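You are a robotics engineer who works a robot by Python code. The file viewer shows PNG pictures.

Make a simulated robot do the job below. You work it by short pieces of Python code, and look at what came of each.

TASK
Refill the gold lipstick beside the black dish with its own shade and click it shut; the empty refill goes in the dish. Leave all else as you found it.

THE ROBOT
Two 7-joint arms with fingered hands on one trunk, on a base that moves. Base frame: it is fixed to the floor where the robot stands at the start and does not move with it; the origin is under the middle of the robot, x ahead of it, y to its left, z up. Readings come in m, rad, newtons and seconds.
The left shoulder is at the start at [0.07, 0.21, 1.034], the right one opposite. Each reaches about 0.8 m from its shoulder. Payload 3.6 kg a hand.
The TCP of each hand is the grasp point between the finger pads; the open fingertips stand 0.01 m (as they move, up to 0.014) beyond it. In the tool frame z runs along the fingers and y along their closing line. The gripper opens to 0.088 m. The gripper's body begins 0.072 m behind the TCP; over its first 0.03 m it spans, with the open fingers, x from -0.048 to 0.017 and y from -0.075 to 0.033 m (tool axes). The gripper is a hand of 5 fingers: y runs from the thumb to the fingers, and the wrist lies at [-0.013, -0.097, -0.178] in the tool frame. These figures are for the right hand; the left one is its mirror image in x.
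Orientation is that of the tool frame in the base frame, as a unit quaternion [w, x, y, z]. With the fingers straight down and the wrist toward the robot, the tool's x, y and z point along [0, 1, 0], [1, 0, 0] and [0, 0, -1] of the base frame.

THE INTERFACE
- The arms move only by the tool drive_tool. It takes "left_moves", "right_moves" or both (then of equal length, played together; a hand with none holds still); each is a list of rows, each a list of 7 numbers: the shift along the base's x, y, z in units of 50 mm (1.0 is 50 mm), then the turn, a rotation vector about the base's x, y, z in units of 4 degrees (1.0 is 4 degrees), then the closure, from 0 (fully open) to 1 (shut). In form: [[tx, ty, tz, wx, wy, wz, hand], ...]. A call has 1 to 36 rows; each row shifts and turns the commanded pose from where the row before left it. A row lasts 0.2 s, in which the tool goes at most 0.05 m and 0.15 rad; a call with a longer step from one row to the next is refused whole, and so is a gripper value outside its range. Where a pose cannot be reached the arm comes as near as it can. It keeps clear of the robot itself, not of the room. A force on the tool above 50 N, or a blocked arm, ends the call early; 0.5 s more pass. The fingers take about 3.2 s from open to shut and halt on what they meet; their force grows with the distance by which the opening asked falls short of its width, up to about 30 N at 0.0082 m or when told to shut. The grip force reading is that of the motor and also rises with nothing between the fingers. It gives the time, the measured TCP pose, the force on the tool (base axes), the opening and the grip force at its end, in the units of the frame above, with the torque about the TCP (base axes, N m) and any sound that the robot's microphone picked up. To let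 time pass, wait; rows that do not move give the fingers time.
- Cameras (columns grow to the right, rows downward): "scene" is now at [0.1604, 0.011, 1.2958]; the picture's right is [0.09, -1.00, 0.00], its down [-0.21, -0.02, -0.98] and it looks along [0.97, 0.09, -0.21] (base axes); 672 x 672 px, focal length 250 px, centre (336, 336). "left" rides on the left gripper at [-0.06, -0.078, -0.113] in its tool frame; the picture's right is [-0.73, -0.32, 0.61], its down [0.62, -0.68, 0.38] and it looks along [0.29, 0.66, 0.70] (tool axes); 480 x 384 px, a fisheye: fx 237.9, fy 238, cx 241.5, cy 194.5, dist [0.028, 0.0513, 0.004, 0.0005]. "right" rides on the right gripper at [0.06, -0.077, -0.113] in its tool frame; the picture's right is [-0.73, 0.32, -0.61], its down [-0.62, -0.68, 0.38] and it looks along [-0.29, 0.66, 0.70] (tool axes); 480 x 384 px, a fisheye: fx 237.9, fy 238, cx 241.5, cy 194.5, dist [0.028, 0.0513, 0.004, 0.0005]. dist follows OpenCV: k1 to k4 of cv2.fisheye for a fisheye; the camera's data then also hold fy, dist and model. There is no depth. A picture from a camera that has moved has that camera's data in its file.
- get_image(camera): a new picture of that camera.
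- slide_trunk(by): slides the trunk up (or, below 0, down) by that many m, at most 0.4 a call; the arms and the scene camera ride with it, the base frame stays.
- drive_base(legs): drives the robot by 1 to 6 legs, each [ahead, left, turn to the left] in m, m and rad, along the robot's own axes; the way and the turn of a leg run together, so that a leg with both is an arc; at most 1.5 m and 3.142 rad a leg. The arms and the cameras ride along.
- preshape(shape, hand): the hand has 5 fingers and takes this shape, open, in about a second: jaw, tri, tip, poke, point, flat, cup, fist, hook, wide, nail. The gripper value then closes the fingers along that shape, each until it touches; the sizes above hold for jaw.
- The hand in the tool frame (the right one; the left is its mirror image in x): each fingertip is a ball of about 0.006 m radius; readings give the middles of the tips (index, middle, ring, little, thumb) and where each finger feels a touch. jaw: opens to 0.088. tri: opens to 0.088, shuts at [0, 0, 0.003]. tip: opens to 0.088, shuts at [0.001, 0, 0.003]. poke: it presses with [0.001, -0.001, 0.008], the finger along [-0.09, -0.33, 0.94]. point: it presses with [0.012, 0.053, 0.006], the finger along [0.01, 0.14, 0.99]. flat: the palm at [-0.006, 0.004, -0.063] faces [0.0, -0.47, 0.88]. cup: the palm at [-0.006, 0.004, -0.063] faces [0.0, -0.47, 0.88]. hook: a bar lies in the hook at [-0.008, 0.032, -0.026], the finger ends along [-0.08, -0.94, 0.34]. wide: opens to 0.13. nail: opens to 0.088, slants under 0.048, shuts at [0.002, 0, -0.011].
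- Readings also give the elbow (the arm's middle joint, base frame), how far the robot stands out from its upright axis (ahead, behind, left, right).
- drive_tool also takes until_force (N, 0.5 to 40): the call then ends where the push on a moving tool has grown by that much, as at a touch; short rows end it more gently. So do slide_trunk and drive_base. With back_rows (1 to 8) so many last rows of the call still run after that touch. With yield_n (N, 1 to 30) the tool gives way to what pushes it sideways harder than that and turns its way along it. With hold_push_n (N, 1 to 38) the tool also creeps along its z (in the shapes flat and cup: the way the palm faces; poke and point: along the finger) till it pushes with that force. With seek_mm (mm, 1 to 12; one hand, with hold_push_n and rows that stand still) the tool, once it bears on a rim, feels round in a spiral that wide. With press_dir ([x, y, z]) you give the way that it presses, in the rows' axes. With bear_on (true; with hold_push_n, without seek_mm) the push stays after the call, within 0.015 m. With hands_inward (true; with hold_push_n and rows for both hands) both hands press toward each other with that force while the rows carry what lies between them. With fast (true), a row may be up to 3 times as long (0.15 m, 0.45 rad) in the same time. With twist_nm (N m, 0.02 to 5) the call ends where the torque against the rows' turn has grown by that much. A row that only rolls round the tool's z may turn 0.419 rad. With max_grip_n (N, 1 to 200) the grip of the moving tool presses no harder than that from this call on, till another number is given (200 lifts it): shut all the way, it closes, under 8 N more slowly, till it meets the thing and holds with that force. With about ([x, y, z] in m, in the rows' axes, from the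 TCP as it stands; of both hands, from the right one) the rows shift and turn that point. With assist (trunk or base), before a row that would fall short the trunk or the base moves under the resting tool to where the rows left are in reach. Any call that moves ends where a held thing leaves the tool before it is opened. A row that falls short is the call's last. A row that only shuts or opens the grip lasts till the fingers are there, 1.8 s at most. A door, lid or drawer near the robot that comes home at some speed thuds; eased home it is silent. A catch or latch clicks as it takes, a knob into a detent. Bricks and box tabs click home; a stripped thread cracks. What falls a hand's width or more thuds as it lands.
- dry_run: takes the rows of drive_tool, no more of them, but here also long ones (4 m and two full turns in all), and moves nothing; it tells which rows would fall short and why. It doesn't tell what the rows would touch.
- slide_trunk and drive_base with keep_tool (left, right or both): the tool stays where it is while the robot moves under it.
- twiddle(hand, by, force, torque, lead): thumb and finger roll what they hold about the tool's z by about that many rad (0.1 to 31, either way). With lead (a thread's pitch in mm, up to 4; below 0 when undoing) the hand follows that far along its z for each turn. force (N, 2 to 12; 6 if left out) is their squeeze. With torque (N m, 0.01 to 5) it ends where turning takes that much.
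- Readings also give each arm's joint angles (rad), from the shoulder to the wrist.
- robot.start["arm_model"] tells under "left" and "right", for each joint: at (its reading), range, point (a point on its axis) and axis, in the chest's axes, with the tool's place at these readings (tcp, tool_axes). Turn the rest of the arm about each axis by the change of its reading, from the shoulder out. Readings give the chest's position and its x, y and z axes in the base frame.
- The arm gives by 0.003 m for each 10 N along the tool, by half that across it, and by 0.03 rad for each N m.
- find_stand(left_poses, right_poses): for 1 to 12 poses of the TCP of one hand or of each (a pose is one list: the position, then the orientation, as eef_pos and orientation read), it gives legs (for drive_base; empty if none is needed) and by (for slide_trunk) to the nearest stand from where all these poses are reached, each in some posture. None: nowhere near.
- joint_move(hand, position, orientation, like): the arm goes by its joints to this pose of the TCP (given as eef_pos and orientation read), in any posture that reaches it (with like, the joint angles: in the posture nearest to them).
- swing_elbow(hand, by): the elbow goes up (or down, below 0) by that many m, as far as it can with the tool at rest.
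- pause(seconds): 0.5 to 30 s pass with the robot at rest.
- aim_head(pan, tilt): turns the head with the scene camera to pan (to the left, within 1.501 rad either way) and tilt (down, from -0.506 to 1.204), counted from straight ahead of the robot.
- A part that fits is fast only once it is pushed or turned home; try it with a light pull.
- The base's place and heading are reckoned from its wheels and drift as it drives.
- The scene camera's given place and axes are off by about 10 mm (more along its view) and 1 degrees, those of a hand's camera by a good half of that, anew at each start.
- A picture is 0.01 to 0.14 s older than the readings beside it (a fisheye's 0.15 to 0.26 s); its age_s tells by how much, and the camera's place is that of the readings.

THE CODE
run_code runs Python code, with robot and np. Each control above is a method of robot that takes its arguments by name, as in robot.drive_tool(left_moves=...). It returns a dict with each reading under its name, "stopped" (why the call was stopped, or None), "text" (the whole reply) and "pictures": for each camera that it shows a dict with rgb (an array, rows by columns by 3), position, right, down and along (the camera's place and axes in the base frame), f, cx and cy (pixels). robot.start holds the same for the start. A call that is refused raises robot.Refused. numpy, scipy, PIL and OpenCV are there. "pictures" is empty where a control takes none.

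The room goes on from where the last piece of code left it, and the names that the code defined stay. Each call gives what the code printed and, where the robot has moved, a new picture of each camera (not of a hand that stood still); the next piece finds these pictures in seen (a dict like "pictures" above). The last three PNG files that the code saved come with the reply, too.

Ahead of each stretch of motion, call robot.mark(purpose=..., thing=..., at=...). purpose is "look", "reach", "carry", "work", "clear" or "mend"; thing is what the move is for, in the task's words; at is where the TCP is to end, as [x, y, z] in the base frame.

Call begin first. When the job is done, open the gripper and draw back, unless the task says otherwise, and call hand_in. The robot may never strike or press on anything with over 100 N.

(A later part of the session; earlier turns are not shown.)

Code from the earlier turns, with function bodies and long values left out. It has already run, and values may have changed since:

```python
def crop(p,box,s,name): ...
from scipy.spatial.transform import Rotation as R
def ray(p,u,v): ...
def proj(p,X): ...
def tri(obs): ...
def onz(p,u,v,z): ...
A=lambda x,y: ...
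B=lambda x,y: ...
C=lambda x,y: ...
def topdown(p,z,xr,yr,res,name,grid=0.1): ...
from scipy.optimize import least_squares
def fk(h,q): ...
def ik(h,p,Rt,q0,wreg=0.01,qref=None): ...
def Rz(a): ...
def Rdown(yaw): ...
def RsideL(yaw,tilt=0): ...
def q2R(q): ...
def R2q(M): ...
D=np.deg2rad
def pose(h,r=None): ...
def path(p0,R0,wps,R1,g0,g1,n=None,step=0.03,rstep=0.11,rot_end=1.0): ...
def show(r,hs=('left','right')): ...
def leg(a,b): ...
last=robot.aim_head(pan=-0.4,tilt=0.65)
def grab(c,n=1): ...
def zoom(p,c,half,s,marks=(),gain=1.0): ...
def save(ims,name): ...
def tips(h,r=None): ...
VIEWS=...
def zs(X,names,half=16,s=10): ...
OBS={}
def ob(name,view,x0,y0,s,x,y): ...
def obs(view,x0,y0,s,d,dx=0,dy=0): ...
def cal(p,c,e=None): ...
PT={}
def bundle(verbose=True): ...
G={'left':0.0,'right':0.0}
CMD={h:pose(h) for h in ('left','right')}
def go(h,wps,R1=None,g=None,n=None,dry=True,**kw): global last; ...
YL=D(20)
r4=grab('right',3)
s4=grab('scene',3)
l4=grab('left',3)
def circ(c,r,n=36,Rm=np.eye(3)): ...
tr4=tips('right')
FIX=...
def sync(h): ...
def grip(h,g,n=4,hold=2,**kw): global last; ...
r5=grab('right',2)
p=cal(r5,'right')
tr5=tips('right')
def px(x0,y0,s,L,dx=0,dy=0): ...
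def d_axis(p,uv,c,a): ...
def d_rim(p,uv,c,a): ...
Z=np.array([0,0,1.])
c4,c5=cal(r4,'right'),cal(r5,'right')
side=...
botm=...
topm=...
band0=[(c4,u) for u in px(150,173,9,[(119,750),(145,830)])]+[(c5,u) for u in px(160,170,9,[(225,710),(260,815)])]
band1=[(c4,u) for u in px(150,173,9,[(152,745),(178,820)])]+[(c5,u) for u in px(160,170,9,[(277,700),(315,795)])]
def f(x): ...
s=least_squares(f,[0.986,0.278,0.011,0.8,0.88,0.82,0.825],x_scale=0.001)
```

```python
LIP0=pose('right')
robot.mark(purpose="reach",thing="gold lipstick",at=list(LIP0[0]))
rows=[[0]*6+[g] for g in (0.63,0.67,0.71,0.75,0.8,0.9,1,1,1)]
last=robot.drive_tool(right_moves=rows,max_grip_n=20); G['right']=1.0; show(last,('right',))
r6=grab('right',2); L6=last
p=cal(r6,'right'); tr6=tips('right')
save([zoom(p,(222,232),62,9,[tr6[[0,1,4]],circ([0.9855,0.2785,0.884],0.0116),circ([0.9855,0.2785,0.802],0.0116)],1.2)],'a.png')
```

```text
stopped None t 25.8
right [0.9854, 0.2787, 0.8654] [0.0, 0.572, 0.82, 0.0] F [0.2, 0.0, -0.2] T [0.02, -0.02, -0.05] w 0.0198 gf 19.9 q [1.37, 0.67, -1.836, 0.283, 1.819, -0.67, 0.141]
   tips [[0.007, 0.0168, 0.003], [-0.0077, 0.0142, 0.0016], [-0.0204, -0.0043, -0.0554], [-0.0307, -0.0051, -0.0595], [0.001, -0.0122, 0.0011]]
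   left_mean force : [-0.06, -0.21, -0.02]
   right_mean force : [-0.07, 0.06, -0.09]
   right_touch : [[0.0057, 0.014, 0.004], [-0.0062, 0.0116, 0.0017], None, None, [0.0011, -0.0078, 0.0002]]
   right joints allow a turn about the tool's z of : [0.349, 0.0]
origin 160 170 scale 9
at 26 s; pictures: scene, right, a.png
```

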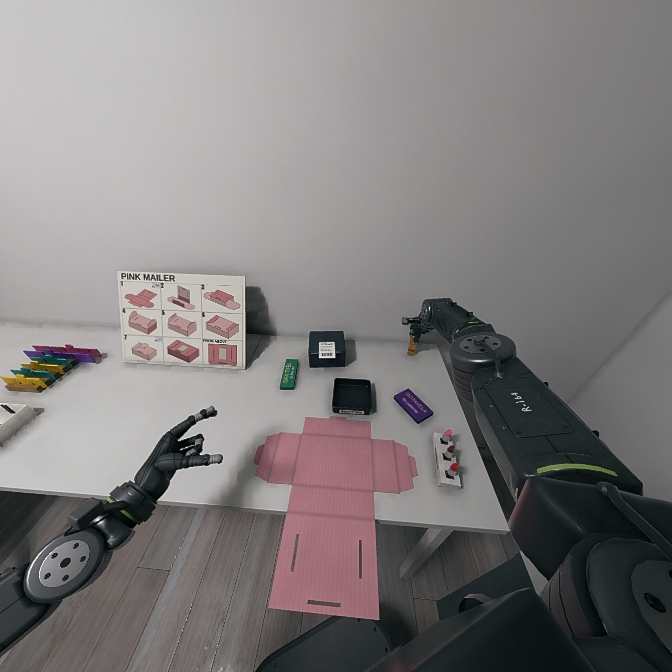

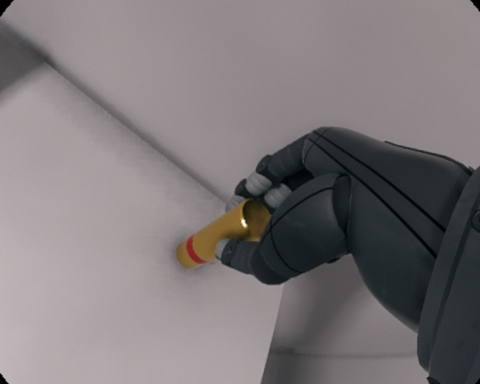

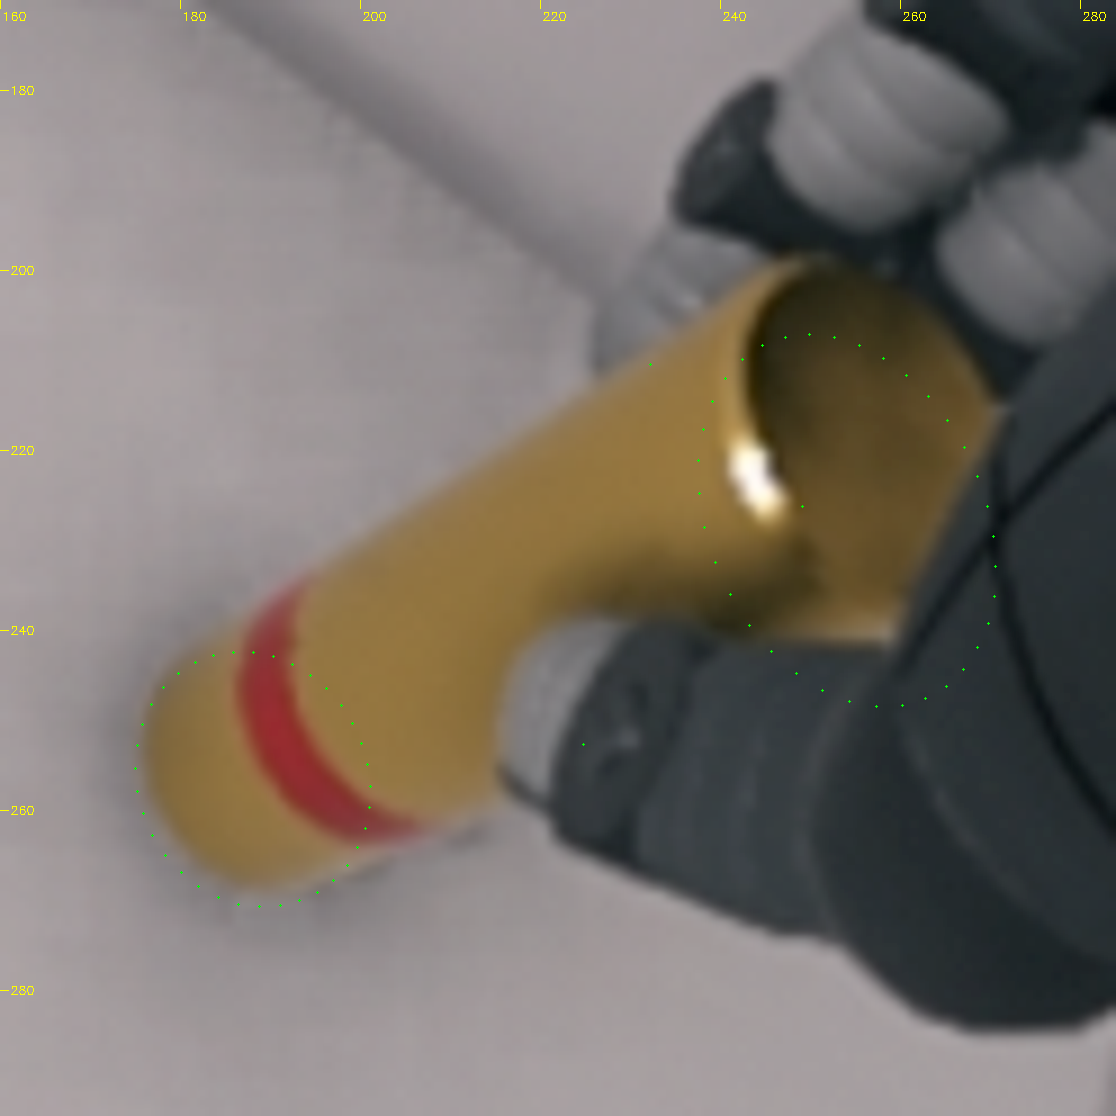

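```python
YR=D(95); RL=RsideL(D(-36)); uL=RL[:,2]
W=np.array([0.535,0.412,0.93])
sync('right'); sync('left')
p0,R0=CMD['right']
rowsR=path(p0,R0,[p0+[-0.003,-0.001,0.02]],R0,1,1,n=3)
rowsR+=path(p0+[-0.003,-0.001,0.02],R0,[[0.94,0.28,0.945],[0.75,0.33,0.985],W+[0,0,0.05]],Rdown(YR),1,1,n=23)
pl,Rl=CMD['left']
rowsL=[[0]*6+[0.0]]*14+path(pl,Rl,[W-0.045*uL],RL,0,0.35,n=12)
d=robot.dry_run(left_moves=rowsL,right_moves=rowsR); print(d['text'])
if d['text'].startswith('every row'):
    robot.mark(purpose="carry",thing="gold lipstick, to the holding hand",at=list(W+[0,0,0.05]))
    last=robot.drive_tool(left_moves=rowsL,right_moves=rowsR); G['left']=0.35; show(last); sync('left'); sync('right'); print(last['left_elbow'],last['right_elbow'])
```

```text
every row is in reach
left fingertips at the last pose, as now bent (base frame): [[0.528, 0.478, 0.937], [0.53, 0.478, 0.923], [0.457, 0.462, 0.909], [0.452, 0.464, 0.9], [0.469, 0.398, 0.93]]
right fingertips at the last pose, as now bent (base frame): [[0.525, 0.427, 0.978], [0.54, 0.427, 0.979], [0.555, 0.408, 1.036], [0.564, 0.408, 1.04], [0.533, 0.399, 0.98]]
stopped None t 32.3
left [0.4988, 0.44, 0.9312] [0.673, 0.219, 0.672, -0.218] F [-0.3, -0.3, -0.4] T [0.02, 0.0, 0.02] w 0.0589 gf 0.2 q [0.67, 0.593, -1.361, 1.904, 2.187, 0.429, 0.173]
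   tips [[-0.0069, 0.0344, 0.0035], [0.0072, 0.0341, 0.0029], [0.0211, -0.0063, -0.0461], [0.0309, -0.0074, -0.0519], [-0.0001, -0.0354, 0.0032]]
right [0.5328, 0.4111, 0.9819] [0.0, -0.038, 0.999, 0.001] F [0.0, -0.2, -1.0] T [-0.02, -0.01, 0.0] w 0.0187 gf 20.4 q [1.897, 0.972, -1.984, 2.154, 1.347, -0.761, 0.494]
   tips [[0.0072, 0.0165, 0.003], [-0.0068, 0.0167, 0.0016], [-0.0215, -0.0047, -0.0549], [-0.0308, -0.0041, -0.0595], [-0.0002, -0.0106, 0.0022]]
   right_touch : [[0.005, 0.0137, 0.0033], [-0.0044, 0.0124, 0.0029], None, None, [0.0001, -0.0086, 0.0013]]
   left joints allow a turn about the tool's z of : [0.175, -0.524]
   right joints allow a turn about the tool's z of : [2.618, -1.92]
[0.0234, 0.5606, 0.9618] [0.6419, 0.0428, 1.2201]
at 32 s; pictures: scene, right, left
```

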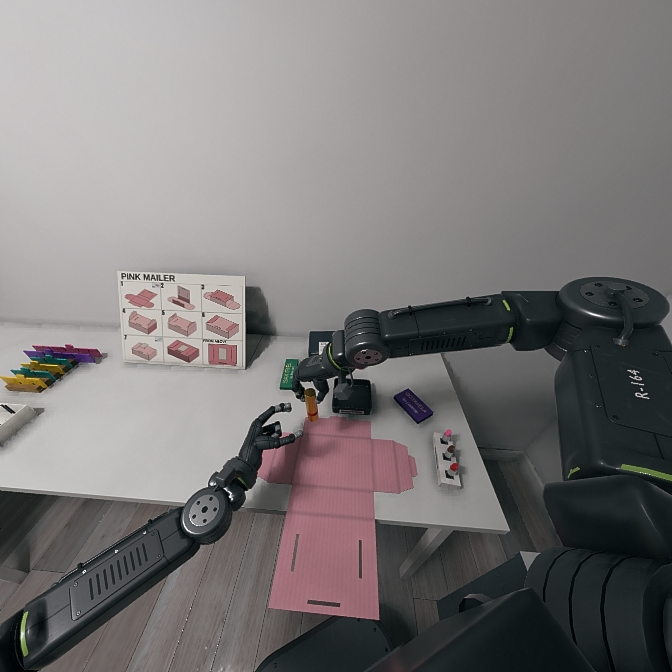

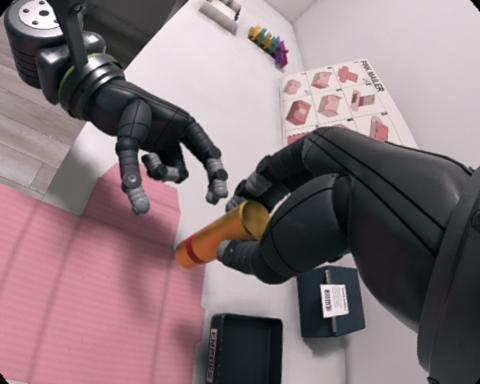

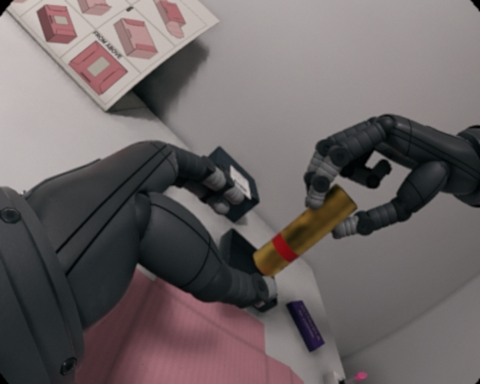

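```python
L7=last; r7=grab('right',3); l7=grab('left',4); s7=grab('scene',3)
tr7=tips('right'); tl7=tips('left'); mk=[tr7[[0,1,4]],tl7[[0,1,4]]]
save([zoom(cal(l7,'left'),(300,235),65,9,mk,1.4)],'a.png')
save([zoom(cal(r7,'right'),(198,215),75,8,mk,1.1)],'b.png')
save([zoom(cal(s7,'scene'),(300,412),32,16,mk,1.3)],'c.png')
```

```text
origin 235 170 scale 9
origin 123 140 scale 8
origin 268 380 scale 16
at 32 s; pictures: a.png, b.png, c.png
```

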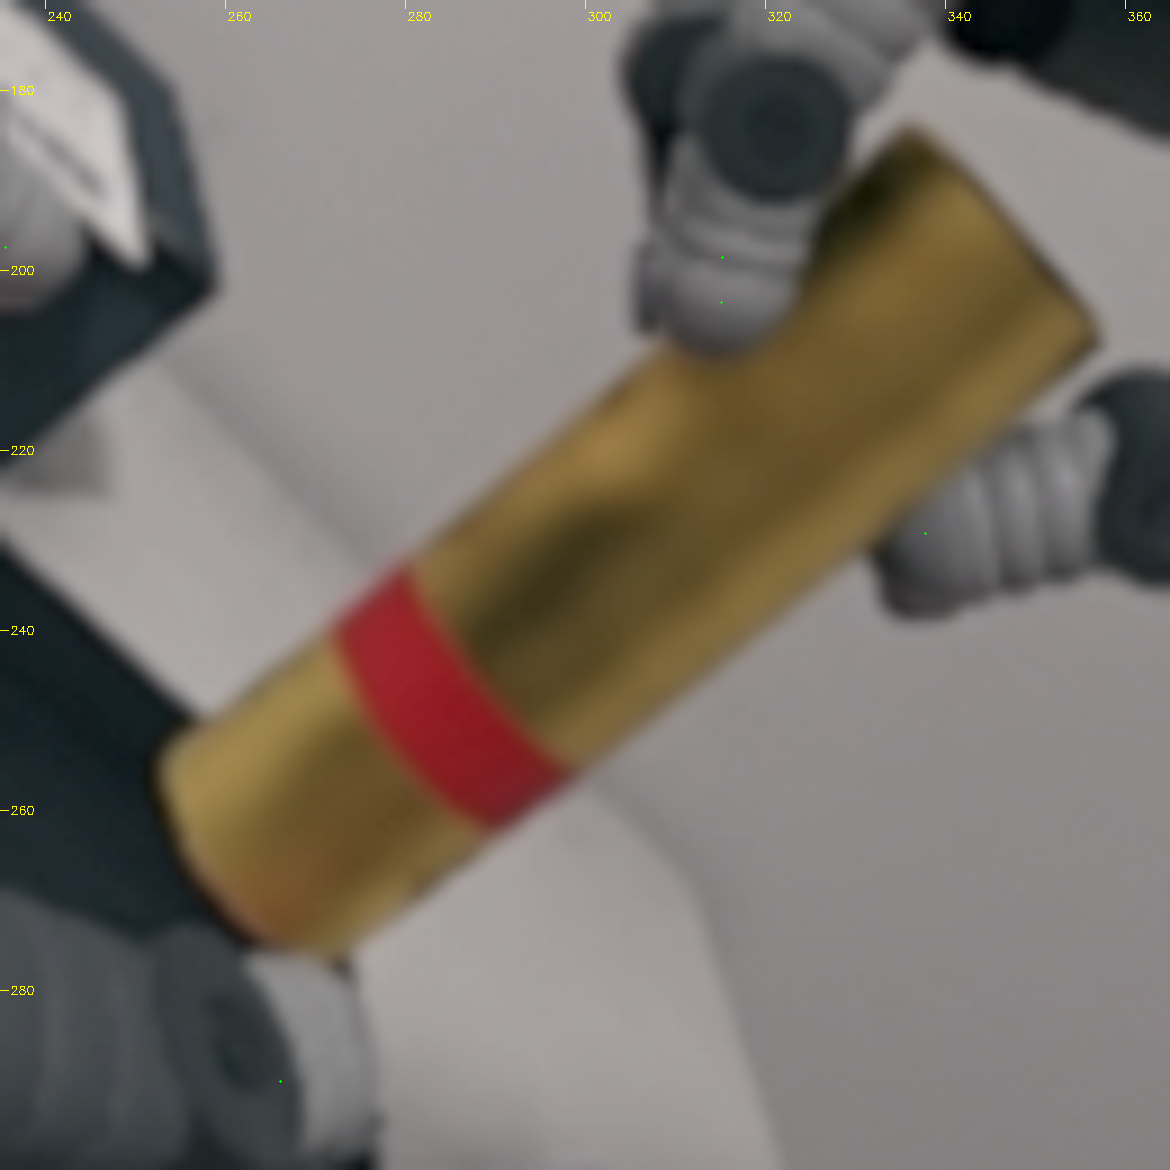

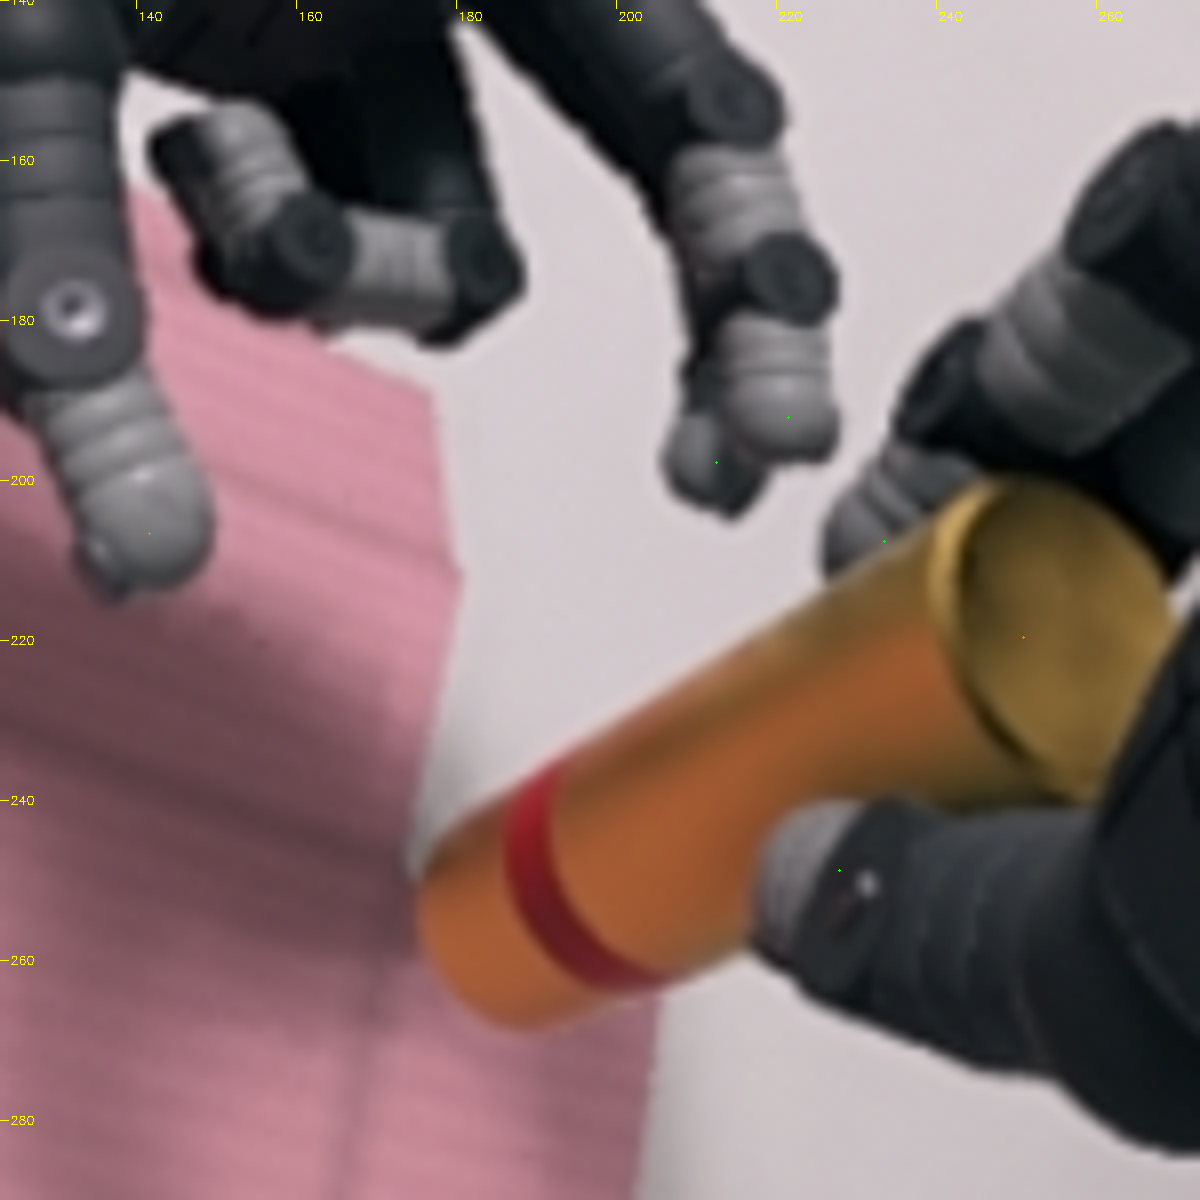

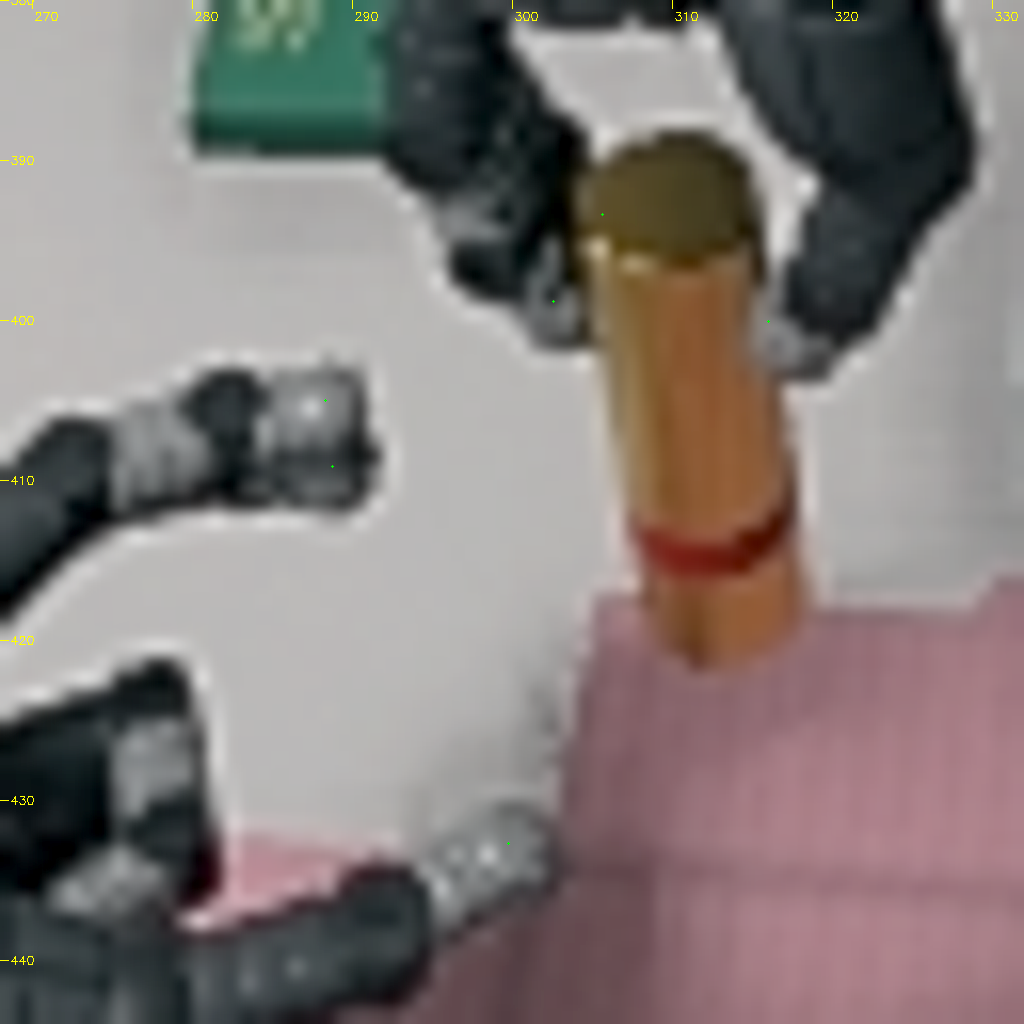

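```python
VIEWS.update(r7=('right',r7,1),s7=('scene',s7,1),l7=('left',l7,1))
FIX+=[('r7',tl7[0],(123+785/8,140+415/8),0.7),('r7',tl7[1],(123+714/8,140+461/8),0.7),('r7',tl7[4],(123+145/8,140+524/8),0.9),
      ('l7',tr7[0],(235+726/9,170+290/9),1.0),('l7',tr7[4],(235+940/9,170+535/9),1.3),
      ('s7',tl7[0],(268+322/16,380+412/16),0.7),('s7',tl7[4],(268+508/16,380+850/16),0.7),('s7',tr7[0],(268+556/16,380+308/16),0.7)]
OBS['ltop'].pop('r4')
bundle(False)
def fitcyl(side,rims,c0,r0,z0s,prior=None,rfix=None):
    def unpack(x):
        a=np.array([x[2],x[3],1.]); a/=np.linalg.norm(a)
        return a,(lambda z:np.array([x[0],x[1],c0[2]])+a/a[2]*(z-c0[2]))
    def f(x):
        a,c=unpack(x)
        res=[(d_axis(p,u,c(c0[2]),a)-x[4]) for p,u in side]+[(d_rim(p,u,c(z),a)-x[4])*abs(ray(p,*u)[1]@a) for L_,z in zip(rims,x[5:]) for p,u in L_]
        res+=[x[2]*0.002,x[3]*0.002]
        if rfix: res.append((x[4]-r0)*5)
        return np.array(res)
    s=least_squares(f,[c0[0],c0[1],0,0,r0,*z0s],x_scale=0.001); a,c=unpack(s.x)
    print('centre',c(c0[2]),'axis',a,'tilt deg',np.degrees(a[:2]).round(1),'r',s.x[4].round(4),'z',s.x[5:],'res mm',(s.fun*1000).round(1))
    return a,c,s.x
cl,cr,cs=cal(l7,'left'),cal(r7,'right'),cal(s7,'scene')
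l_=lambda L:[(cl,u) for u in px(235,170,9,L)]; r_=lambda L:[(cr,u) for u in px(123,140,8,L)]; s_=lambda L:[(cs,u) for u in px(268,380,16,L)]
side=l_([(200,722),(405,558),(600,393),(870,158),(380,925),(580,773),(800,597),(1070,374)])+r_([(470,818),(560,759),(750,637),(900,546),(590,1014),(668,984),(735,955)])+s_([(612,430),(648,615),(793,440),(810,590)])
rims=[l_([(185,870),(240,932)])+r_([(419,915),(450,995)])+s_([(720,668)]),
      l_([(390,745),(440,802)])+r_([(503,850),(535,945)]),
      l_([(470,675),(520,732)])+r_([(550,840),(585,932)]),
      r_([(1100,510),(1160,590)])+s_([(675,132)])]
a7,c7,x7=fitcyl(side,rims,np.array([0.533,0.413,0.93]),0.0112,[0.918,0.937,0.946,1.0])
print('top',tri([(cl,235+1005/9,170+232/9),(cr,123+1060/8,140+640/8)]))
```

```text
scene [ 0.0036 -0.0091 -0.0054 -0.0022 -0.0043 -0.0175]
left [ 0.0005 -0.0006  0.0008 -0.007   0.0111  0.0079]
right [0.0027 0.0051 0.0081 0.0022 0.0021 0.0084]
drift [-0.0005 -0.0007 -0.0115] rms 0.5902803019751922
pG [0.8111 0.2469 0.8118]
pA [0.7577 0.1637 0.8108]
pe [0.7084 0.1944 0.8115]
pl [0.761  0.2768 0.8134]
ltop [0.9861 0.2789 0.8789]
lbot [0.9853 0.278  0.8002]
rnl [0.5738 0.119  0.8209]
rnr [0.5847 0.0811 0.8193]
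redc [0.5986 0.1057 0.8523]
gS [0.6344 0.5934 0.8132]
gL [0.7466 0.6507 0.8117]
gs [0.7662 0.6145 0.8108]
gl [0.6542 0.5588 0.811 ]
centre [0.5338 0.4121 0.93  ] axis [-0.0119  0.0565  0.9983] tilt deg [-0.7  3.2] r 0.0117 z [0.9155 0.9364 0.9452 0.9972] res mm [ 1.3  0.7  0.4 -0.1 -0.9 -0.8 -0.6  0.   0.3  0.3  0.  -0.5 -0.8 -0.5 -0.6 -1.2 -1.5  1.2  0.7 -0.1 -0.5 -0.  -0.   0.9 -0.5 -0.3  0.8  0.7 -0.5 -0.4  0.6
  1.   0.5  0.4 -1.1 -0.   0.1]
top (array([0.5328, 0.4155, 0.9986]), [0.0009, 0.0009])
at 32 s; pictures: none, as the robot has not moved
```

```python
sync('left'); sync('right')
pr,Rr=CMD['right']; pl,Rl=CMD['left']
dR=R.from_rotvec(np.cross(a7,Z)).as_matrix()
cB=pr+dR@(c7(0.9295)-pr); print(cB)
tL=cB-0.0015*RL[:,1]-0.0012*uL
rowsR=path(pr,Rr,[pr],dR@Rr,1,1,n=7); rowsL=path(pl,Rl,[tL],RL,0.35,0.55,n=7)
robot.mark(purpose="reach",thing="gold lipstick's case",at=list(tL))
last=robot.drive_tool(left_moves=rowsL,right_moves=rowsR); G['left']=0.55; show(last); print(tL)
pr2,Rr2=pose('right')
inR=lambda X:(X-pr)@Rr
LB,LT=inR(c7(0.916)),inR(c7(0.998))
def snap(n=3):
    global cl,cr,cs,raw
    raw={c:grab(c,n) for c in ('left','right','scene')}
    cl,cr,cs=[cal(raw[c],c) for c in ('left','right','scene')]
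snap()
b=pr2+Rr2@LB; t=pr2+Rr2@LT; print(b,t,'in left',(b+(t-b)*0.165-pose('left')[0])@pose('left')[1])
mk=[tips('right')[[0,1,4]],tips('left')[[0,1,4]],circ(b,0.0113),circ(t,0.0113),circ(b+(t-b)*29/82,0.0113)]
save([zoom(cl,(290,215),95,4,mk,1.4),zoom(cr,(198,235),76,5,mk,1.1)],'a.png')
```

```text
[0.5332 0.4151 0.9296]
stopped None t 34.2
left [0.5309, 0.4146, 0.9283] [0.673, 0.219, 0.672, -0.218] F [0.2, 0.1, 0.8] T [-0.01, -0.02, -0.02] w 0.0396 gf 0.1 q [0.702, 0.468, -1.401, 1.827, 2.238, 0.478, 0.112]
   tips [[-0.0062, 0.0264, 0.0044], [0.0073, 0.0253, 0.0037], [0.0211, -0.0063, -0.0461], [0.0309, -0.0074, -0.0519], [-0.0002, -0.0263, 0.0023]]
right [0.5333, 0.4106, 0.9811] [-0.006, -0.038, 0.999, 0.028] F [-0.1, 0.1, -0.6] T [0.02, 0.02, 0.01] w 0.0193 gf 19.3 q [1.876, 1.012, -1.977, 2.178, 1.299, -0.709, 0.511]
   tips [[0.0072, 0.0165, 0.003], [-0.0075, 0.0154, 0.0022], [-0.0215, -0.0047, -0.0549], [-0.0308, -0.0041, -0.0595], [0.0005, -0.012, 0.0017]]
   right_touch : [[0.0043, 0.0128, 0.0026], [-0.0073, 0.0135, 0.0021], None, None, [0.0005, -0.0095, 0.0019]]
   left joints allow a turn about the tool's z of : [0.175, -0.524]
   right joints allow a turn about the tool's z of : [2.793, -2.094]
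[0.5313 0.4146 0.9296]
[0.5335 0.4144 0.9153] [0.5337 0.4146 0.9974] in left [-0.0005  0.0014  0.0023]
origin 195 120 scale 4
origin 122 159 scale 5
at 34 s; pictures: scene, right, left, a.png
```

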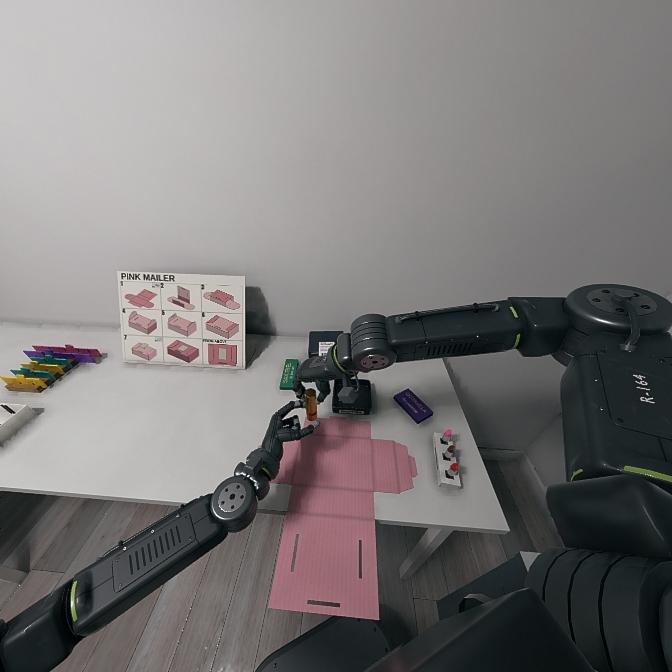

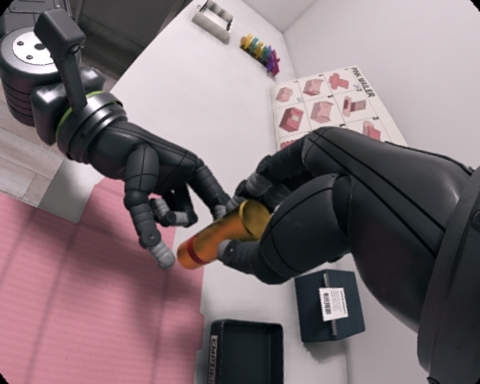

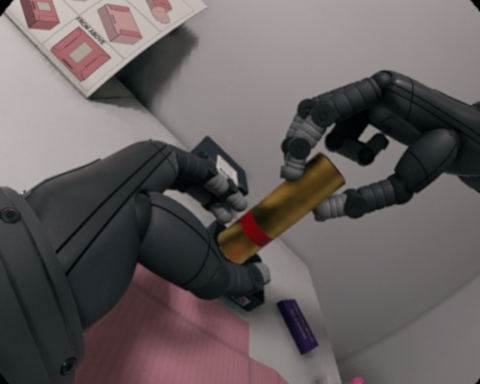

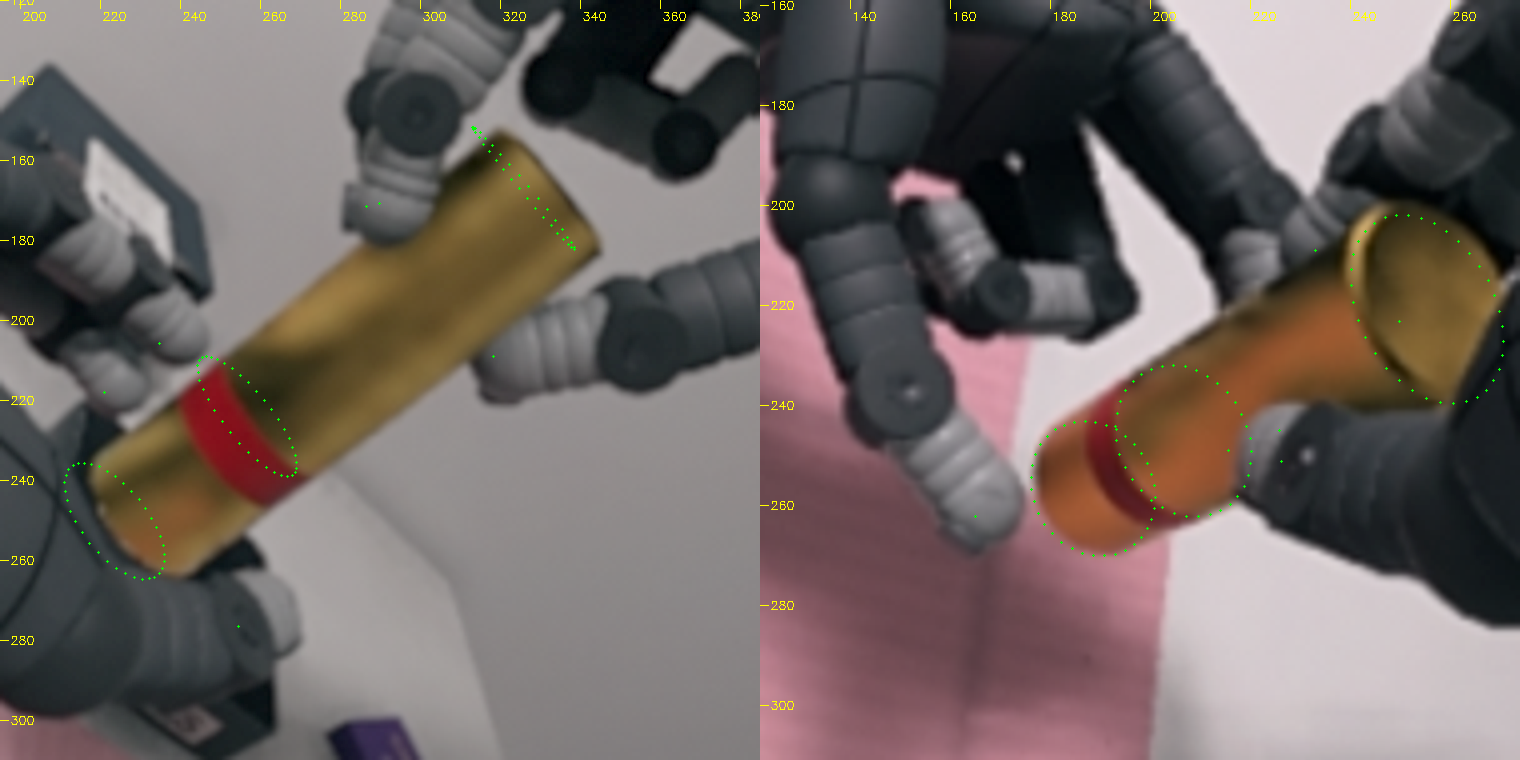

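```python
robot.mark(purpose="reach",thing="gold lipstick's case",at=list(pose('left')[0]+[0,0,0.003]))
dv=(np.array([0,0,0.003])+0.001*uL)/0.05/2
rows=[[*map(float,dv),0,0,0,g] for g in (0.6,0.65)]+[[0]*6+[g] for g in (0.69,0.73,0.77,0.82,0.9,1,1,1)]
last=robot.drive_tool(left_moves=rows,max_grip_n=28); G['left']=1.0; show(last)
snap()
mk=[tips('right')[[0,1,4]],tips('left')[[0,1,4]],circ(b,0.0113),circ(t,0.0113),circ(b+(t-b)*29/82,0.0113)]
save([zoom(cl,(290,215),95,4,mk,1.4),zoom(cr,(198,235),76,5,mk,1.1)],'a.png')
```

```text
stopped None t 36.5
left [0.5317, 0.4144, 0.9308] [0.673, 0.218, 0.672, -0.219] F [0.8, 1.1, 0.1] T [-0.07, 0.02, 0.0] w 0.019 gf 28.1 q [0.71, 0.468, -1.405, 1.831, 2.253, 0.483, 0.105]
   tips [[-0.009, 0.0156, 0.0027], [0.0044, 0.0162, 0.0027], [0.021, -0.0043, -0.0538], [0.031, -0.0047, -0.0592], [-0.0008, -0.0142, 0.0012]]
right [0.5323, 0.4107, 0.9807] [-0.006, -0.038, 0.999, 0.028] F [-0.5, -1.8, 0.9] T [0.02, 0.01, -0.01] w 0.0192 gf 20.1 q [1.876, 1.014, -1.977, 2.18, 1.3, -0.709, 0.51]
   tips [[0.0072, 0.0165, 0.003], [-0.0075, 0.0154, 0.0022], [-0.0215, -0.0047, -0.0549], [-0.0308, -0.0041, -0.0595], [-0.001, -0.0129, 0.0017]]
   left_mean force : [-0.12, 0.19, 0.12]
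   left_touch : [[-0.0088, 0.013, 0.0044], [0.0043, 0.0129, 0.0033], None, None, [-0.0016, -0.0097, 0.0015]]
   right_mean force : [0.39, -0.36, -0.19]
   right_touch : [[0.0045, 0.0134, 0.0028], [-0.0062, 0.0117, 0.0025], None, None, [0.0004, -0.0088, 0.002]]
   left joints allow a turn about the tool's z of : [0.175, -0.524]
origin 195 120 scale 4
origin 122 159 scale 5
at 37 s; pictures: scene, left, a.png
```

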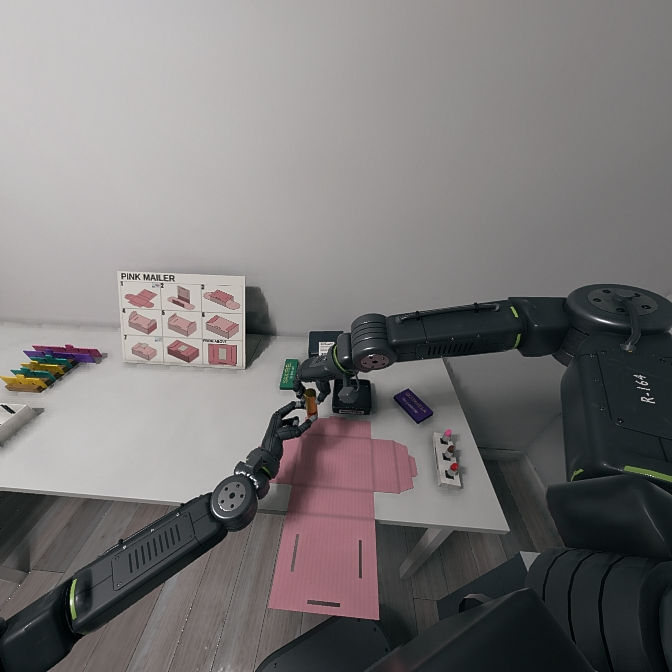

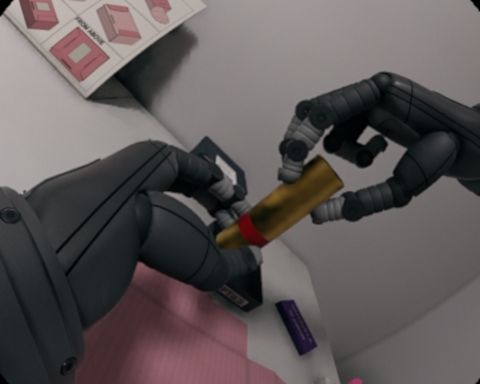

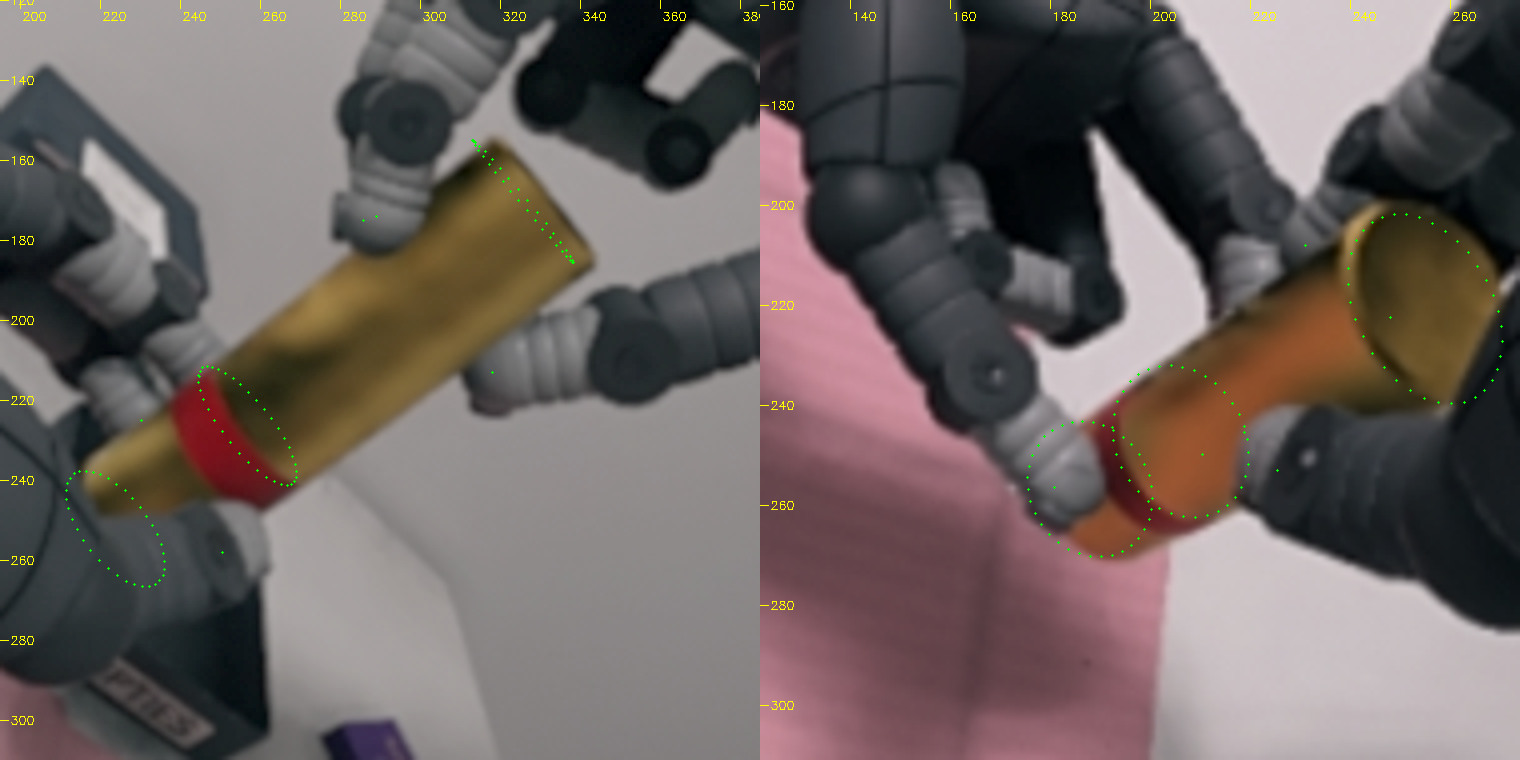

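```python
CLOSED=dict(raw=raw,R=pose('right'),L=pose('left'),last=last)
sync('left'); sync('right')
robot.mark(purpose="work",thing="gold lipstick's cap (pull off)",at=list(CMD['right'][0]+[0,0,0.05]))
rows=[[0,0,dz/0.05,0,0,0,1] for dz in (0.0015,0.0015,0.002,0.002,0.002,0.002,0.003,0.003)]
last=robot.drive_tool(right_moves=rows,until_force=18); show(last)
snap()
mk=[tips('right')[[0,1,4]],tips('left')[[0,1,4]],circ(b,0.0113),circ(b+(t-b)*29/82,0.0113)]
save([zoom(cl,(290,205),95,4,mk,1.4),zoom(cr,(198,235),76,5,mk,1.1)],'a.png')
```

```text
stopped None t 38.6
left [0.5317, 0.414, 0.9311] [0.673, 0.219, 0.672, -0.218] F [-0.2, -0.2, -0.1] T [0.0, 0.0, 0.01] w 0.0182 gf 27.7 q [0.71, 0.468, -1.405, 1.833, 2.253, 0.483, 0.103]
   tips [[-0.009, 0.0156, 0.0027], [0.0044, 0.0162, 0.0027], [0.0203, -0.0035, -0.0556], [0.0315, -0.0042, -0.0603], [-0.0022, -0.0143, 0.0022]]
right [0.5331, 0.4112, 0.9978] [-0.006, -0.038, 0.999, 0.028] F [0.5, 0.1, 0.0] T [0.01, 0.0, 0.01] w 0.0192 gf 19.9 q [1.908, 1.018, -1.953, 2.18, 1.358, -0.738, 0.483]
   tips [[0.0072, 0.0165, 0.003], [-0.0075, 0.0154, 0.0022], [-0.0215, -0.0047, -0.0549], [-0.0308, -0.0041, -0.0595], [-0.001, -0.0129, 0.0017]]
   left_touch : [[-0.0091, 0.0134, 0.0034], [0.0052, 0.0132, 0.0028], None, None, [-0.0033, -0.0114, 0.0021]]
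   right_touch : [[0.0041, 0.013, 0.0035], [-0.0065, 0.0126, 0.0018], None, None, [0.0001, -0.0092, 0.002]]
   right joints allow a turn about the tool's z of : [2.793, -1.92]
   heard : pop
origin 195 110 scale 4
origin 122 159 scale 5
at 39 s; pictures: scene, right, a.png
```

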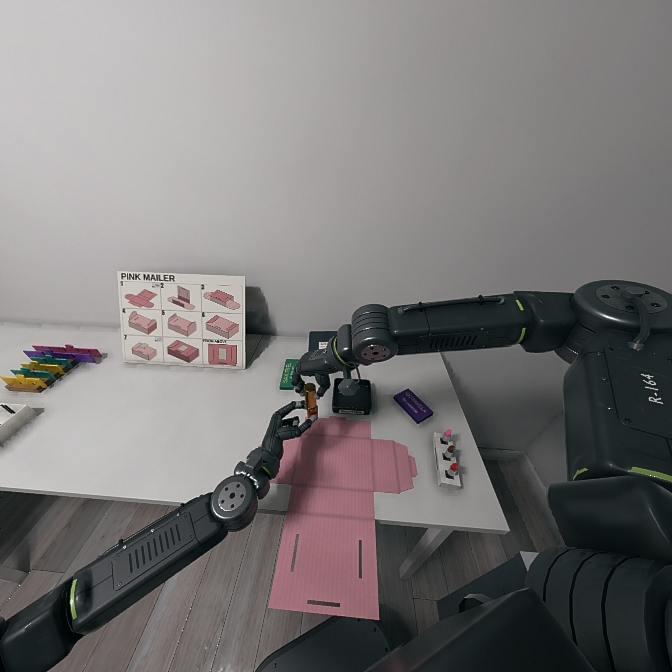

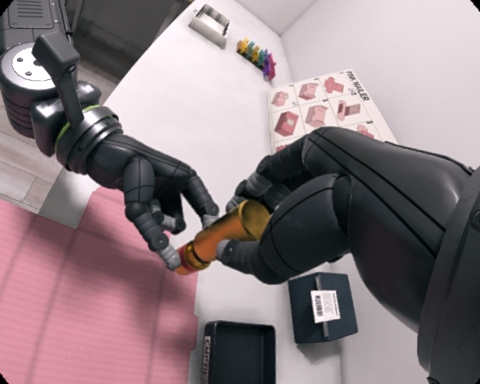

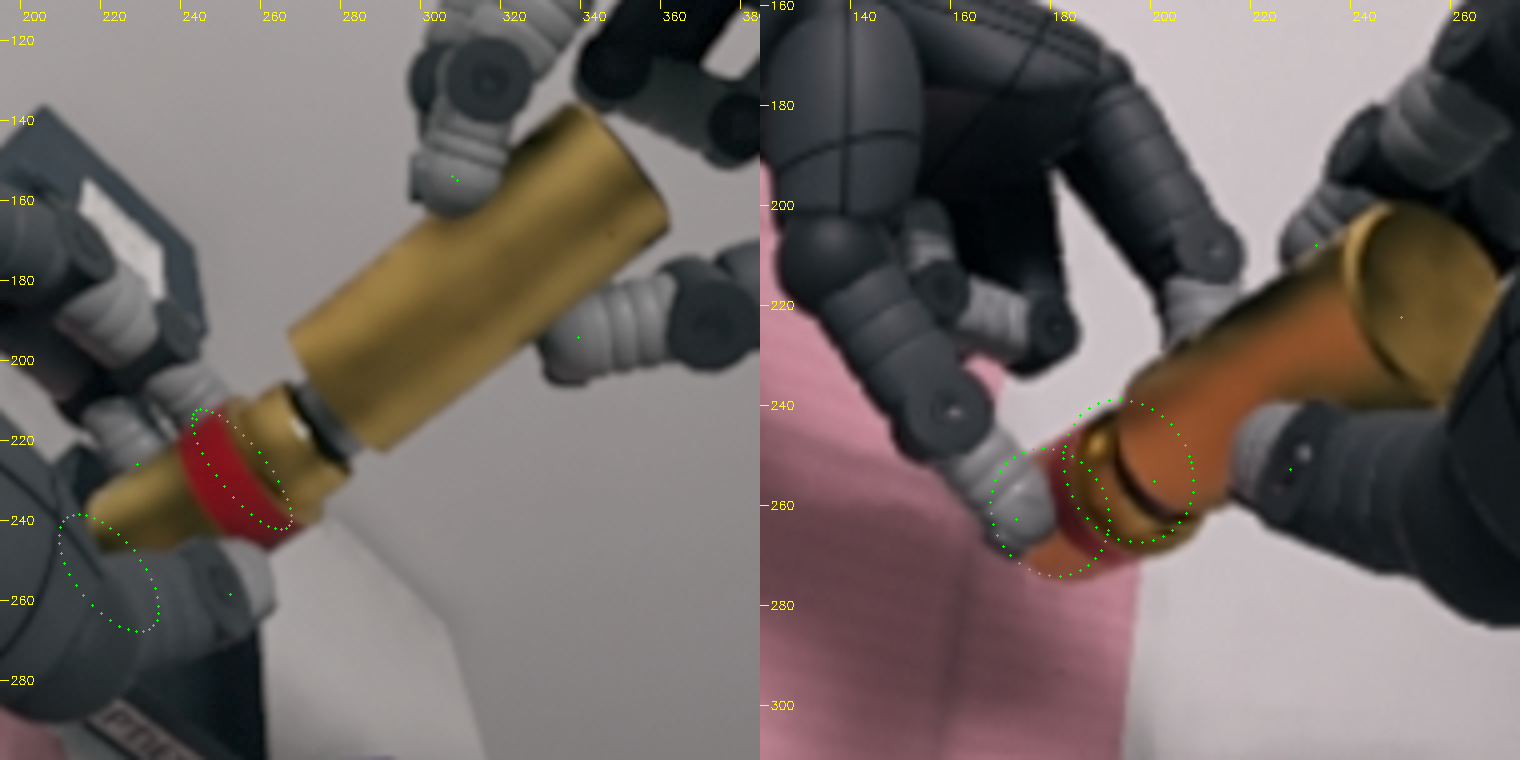

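```python
save([zoom(cl,(290,200),75,8,[],1.4)],'a.png')
save([zoom(cr,(222,238),55,10,[],1.1)],'b.png')
save([zoom(cs,(311,402),25,20,[],1.3)],'c.png')
```

```text
origin 215 125 scale 8
origin 167 183 scale 10
origin 286 377 scale 20
at 39 s; pictures: a.png, b.png, c.png
```

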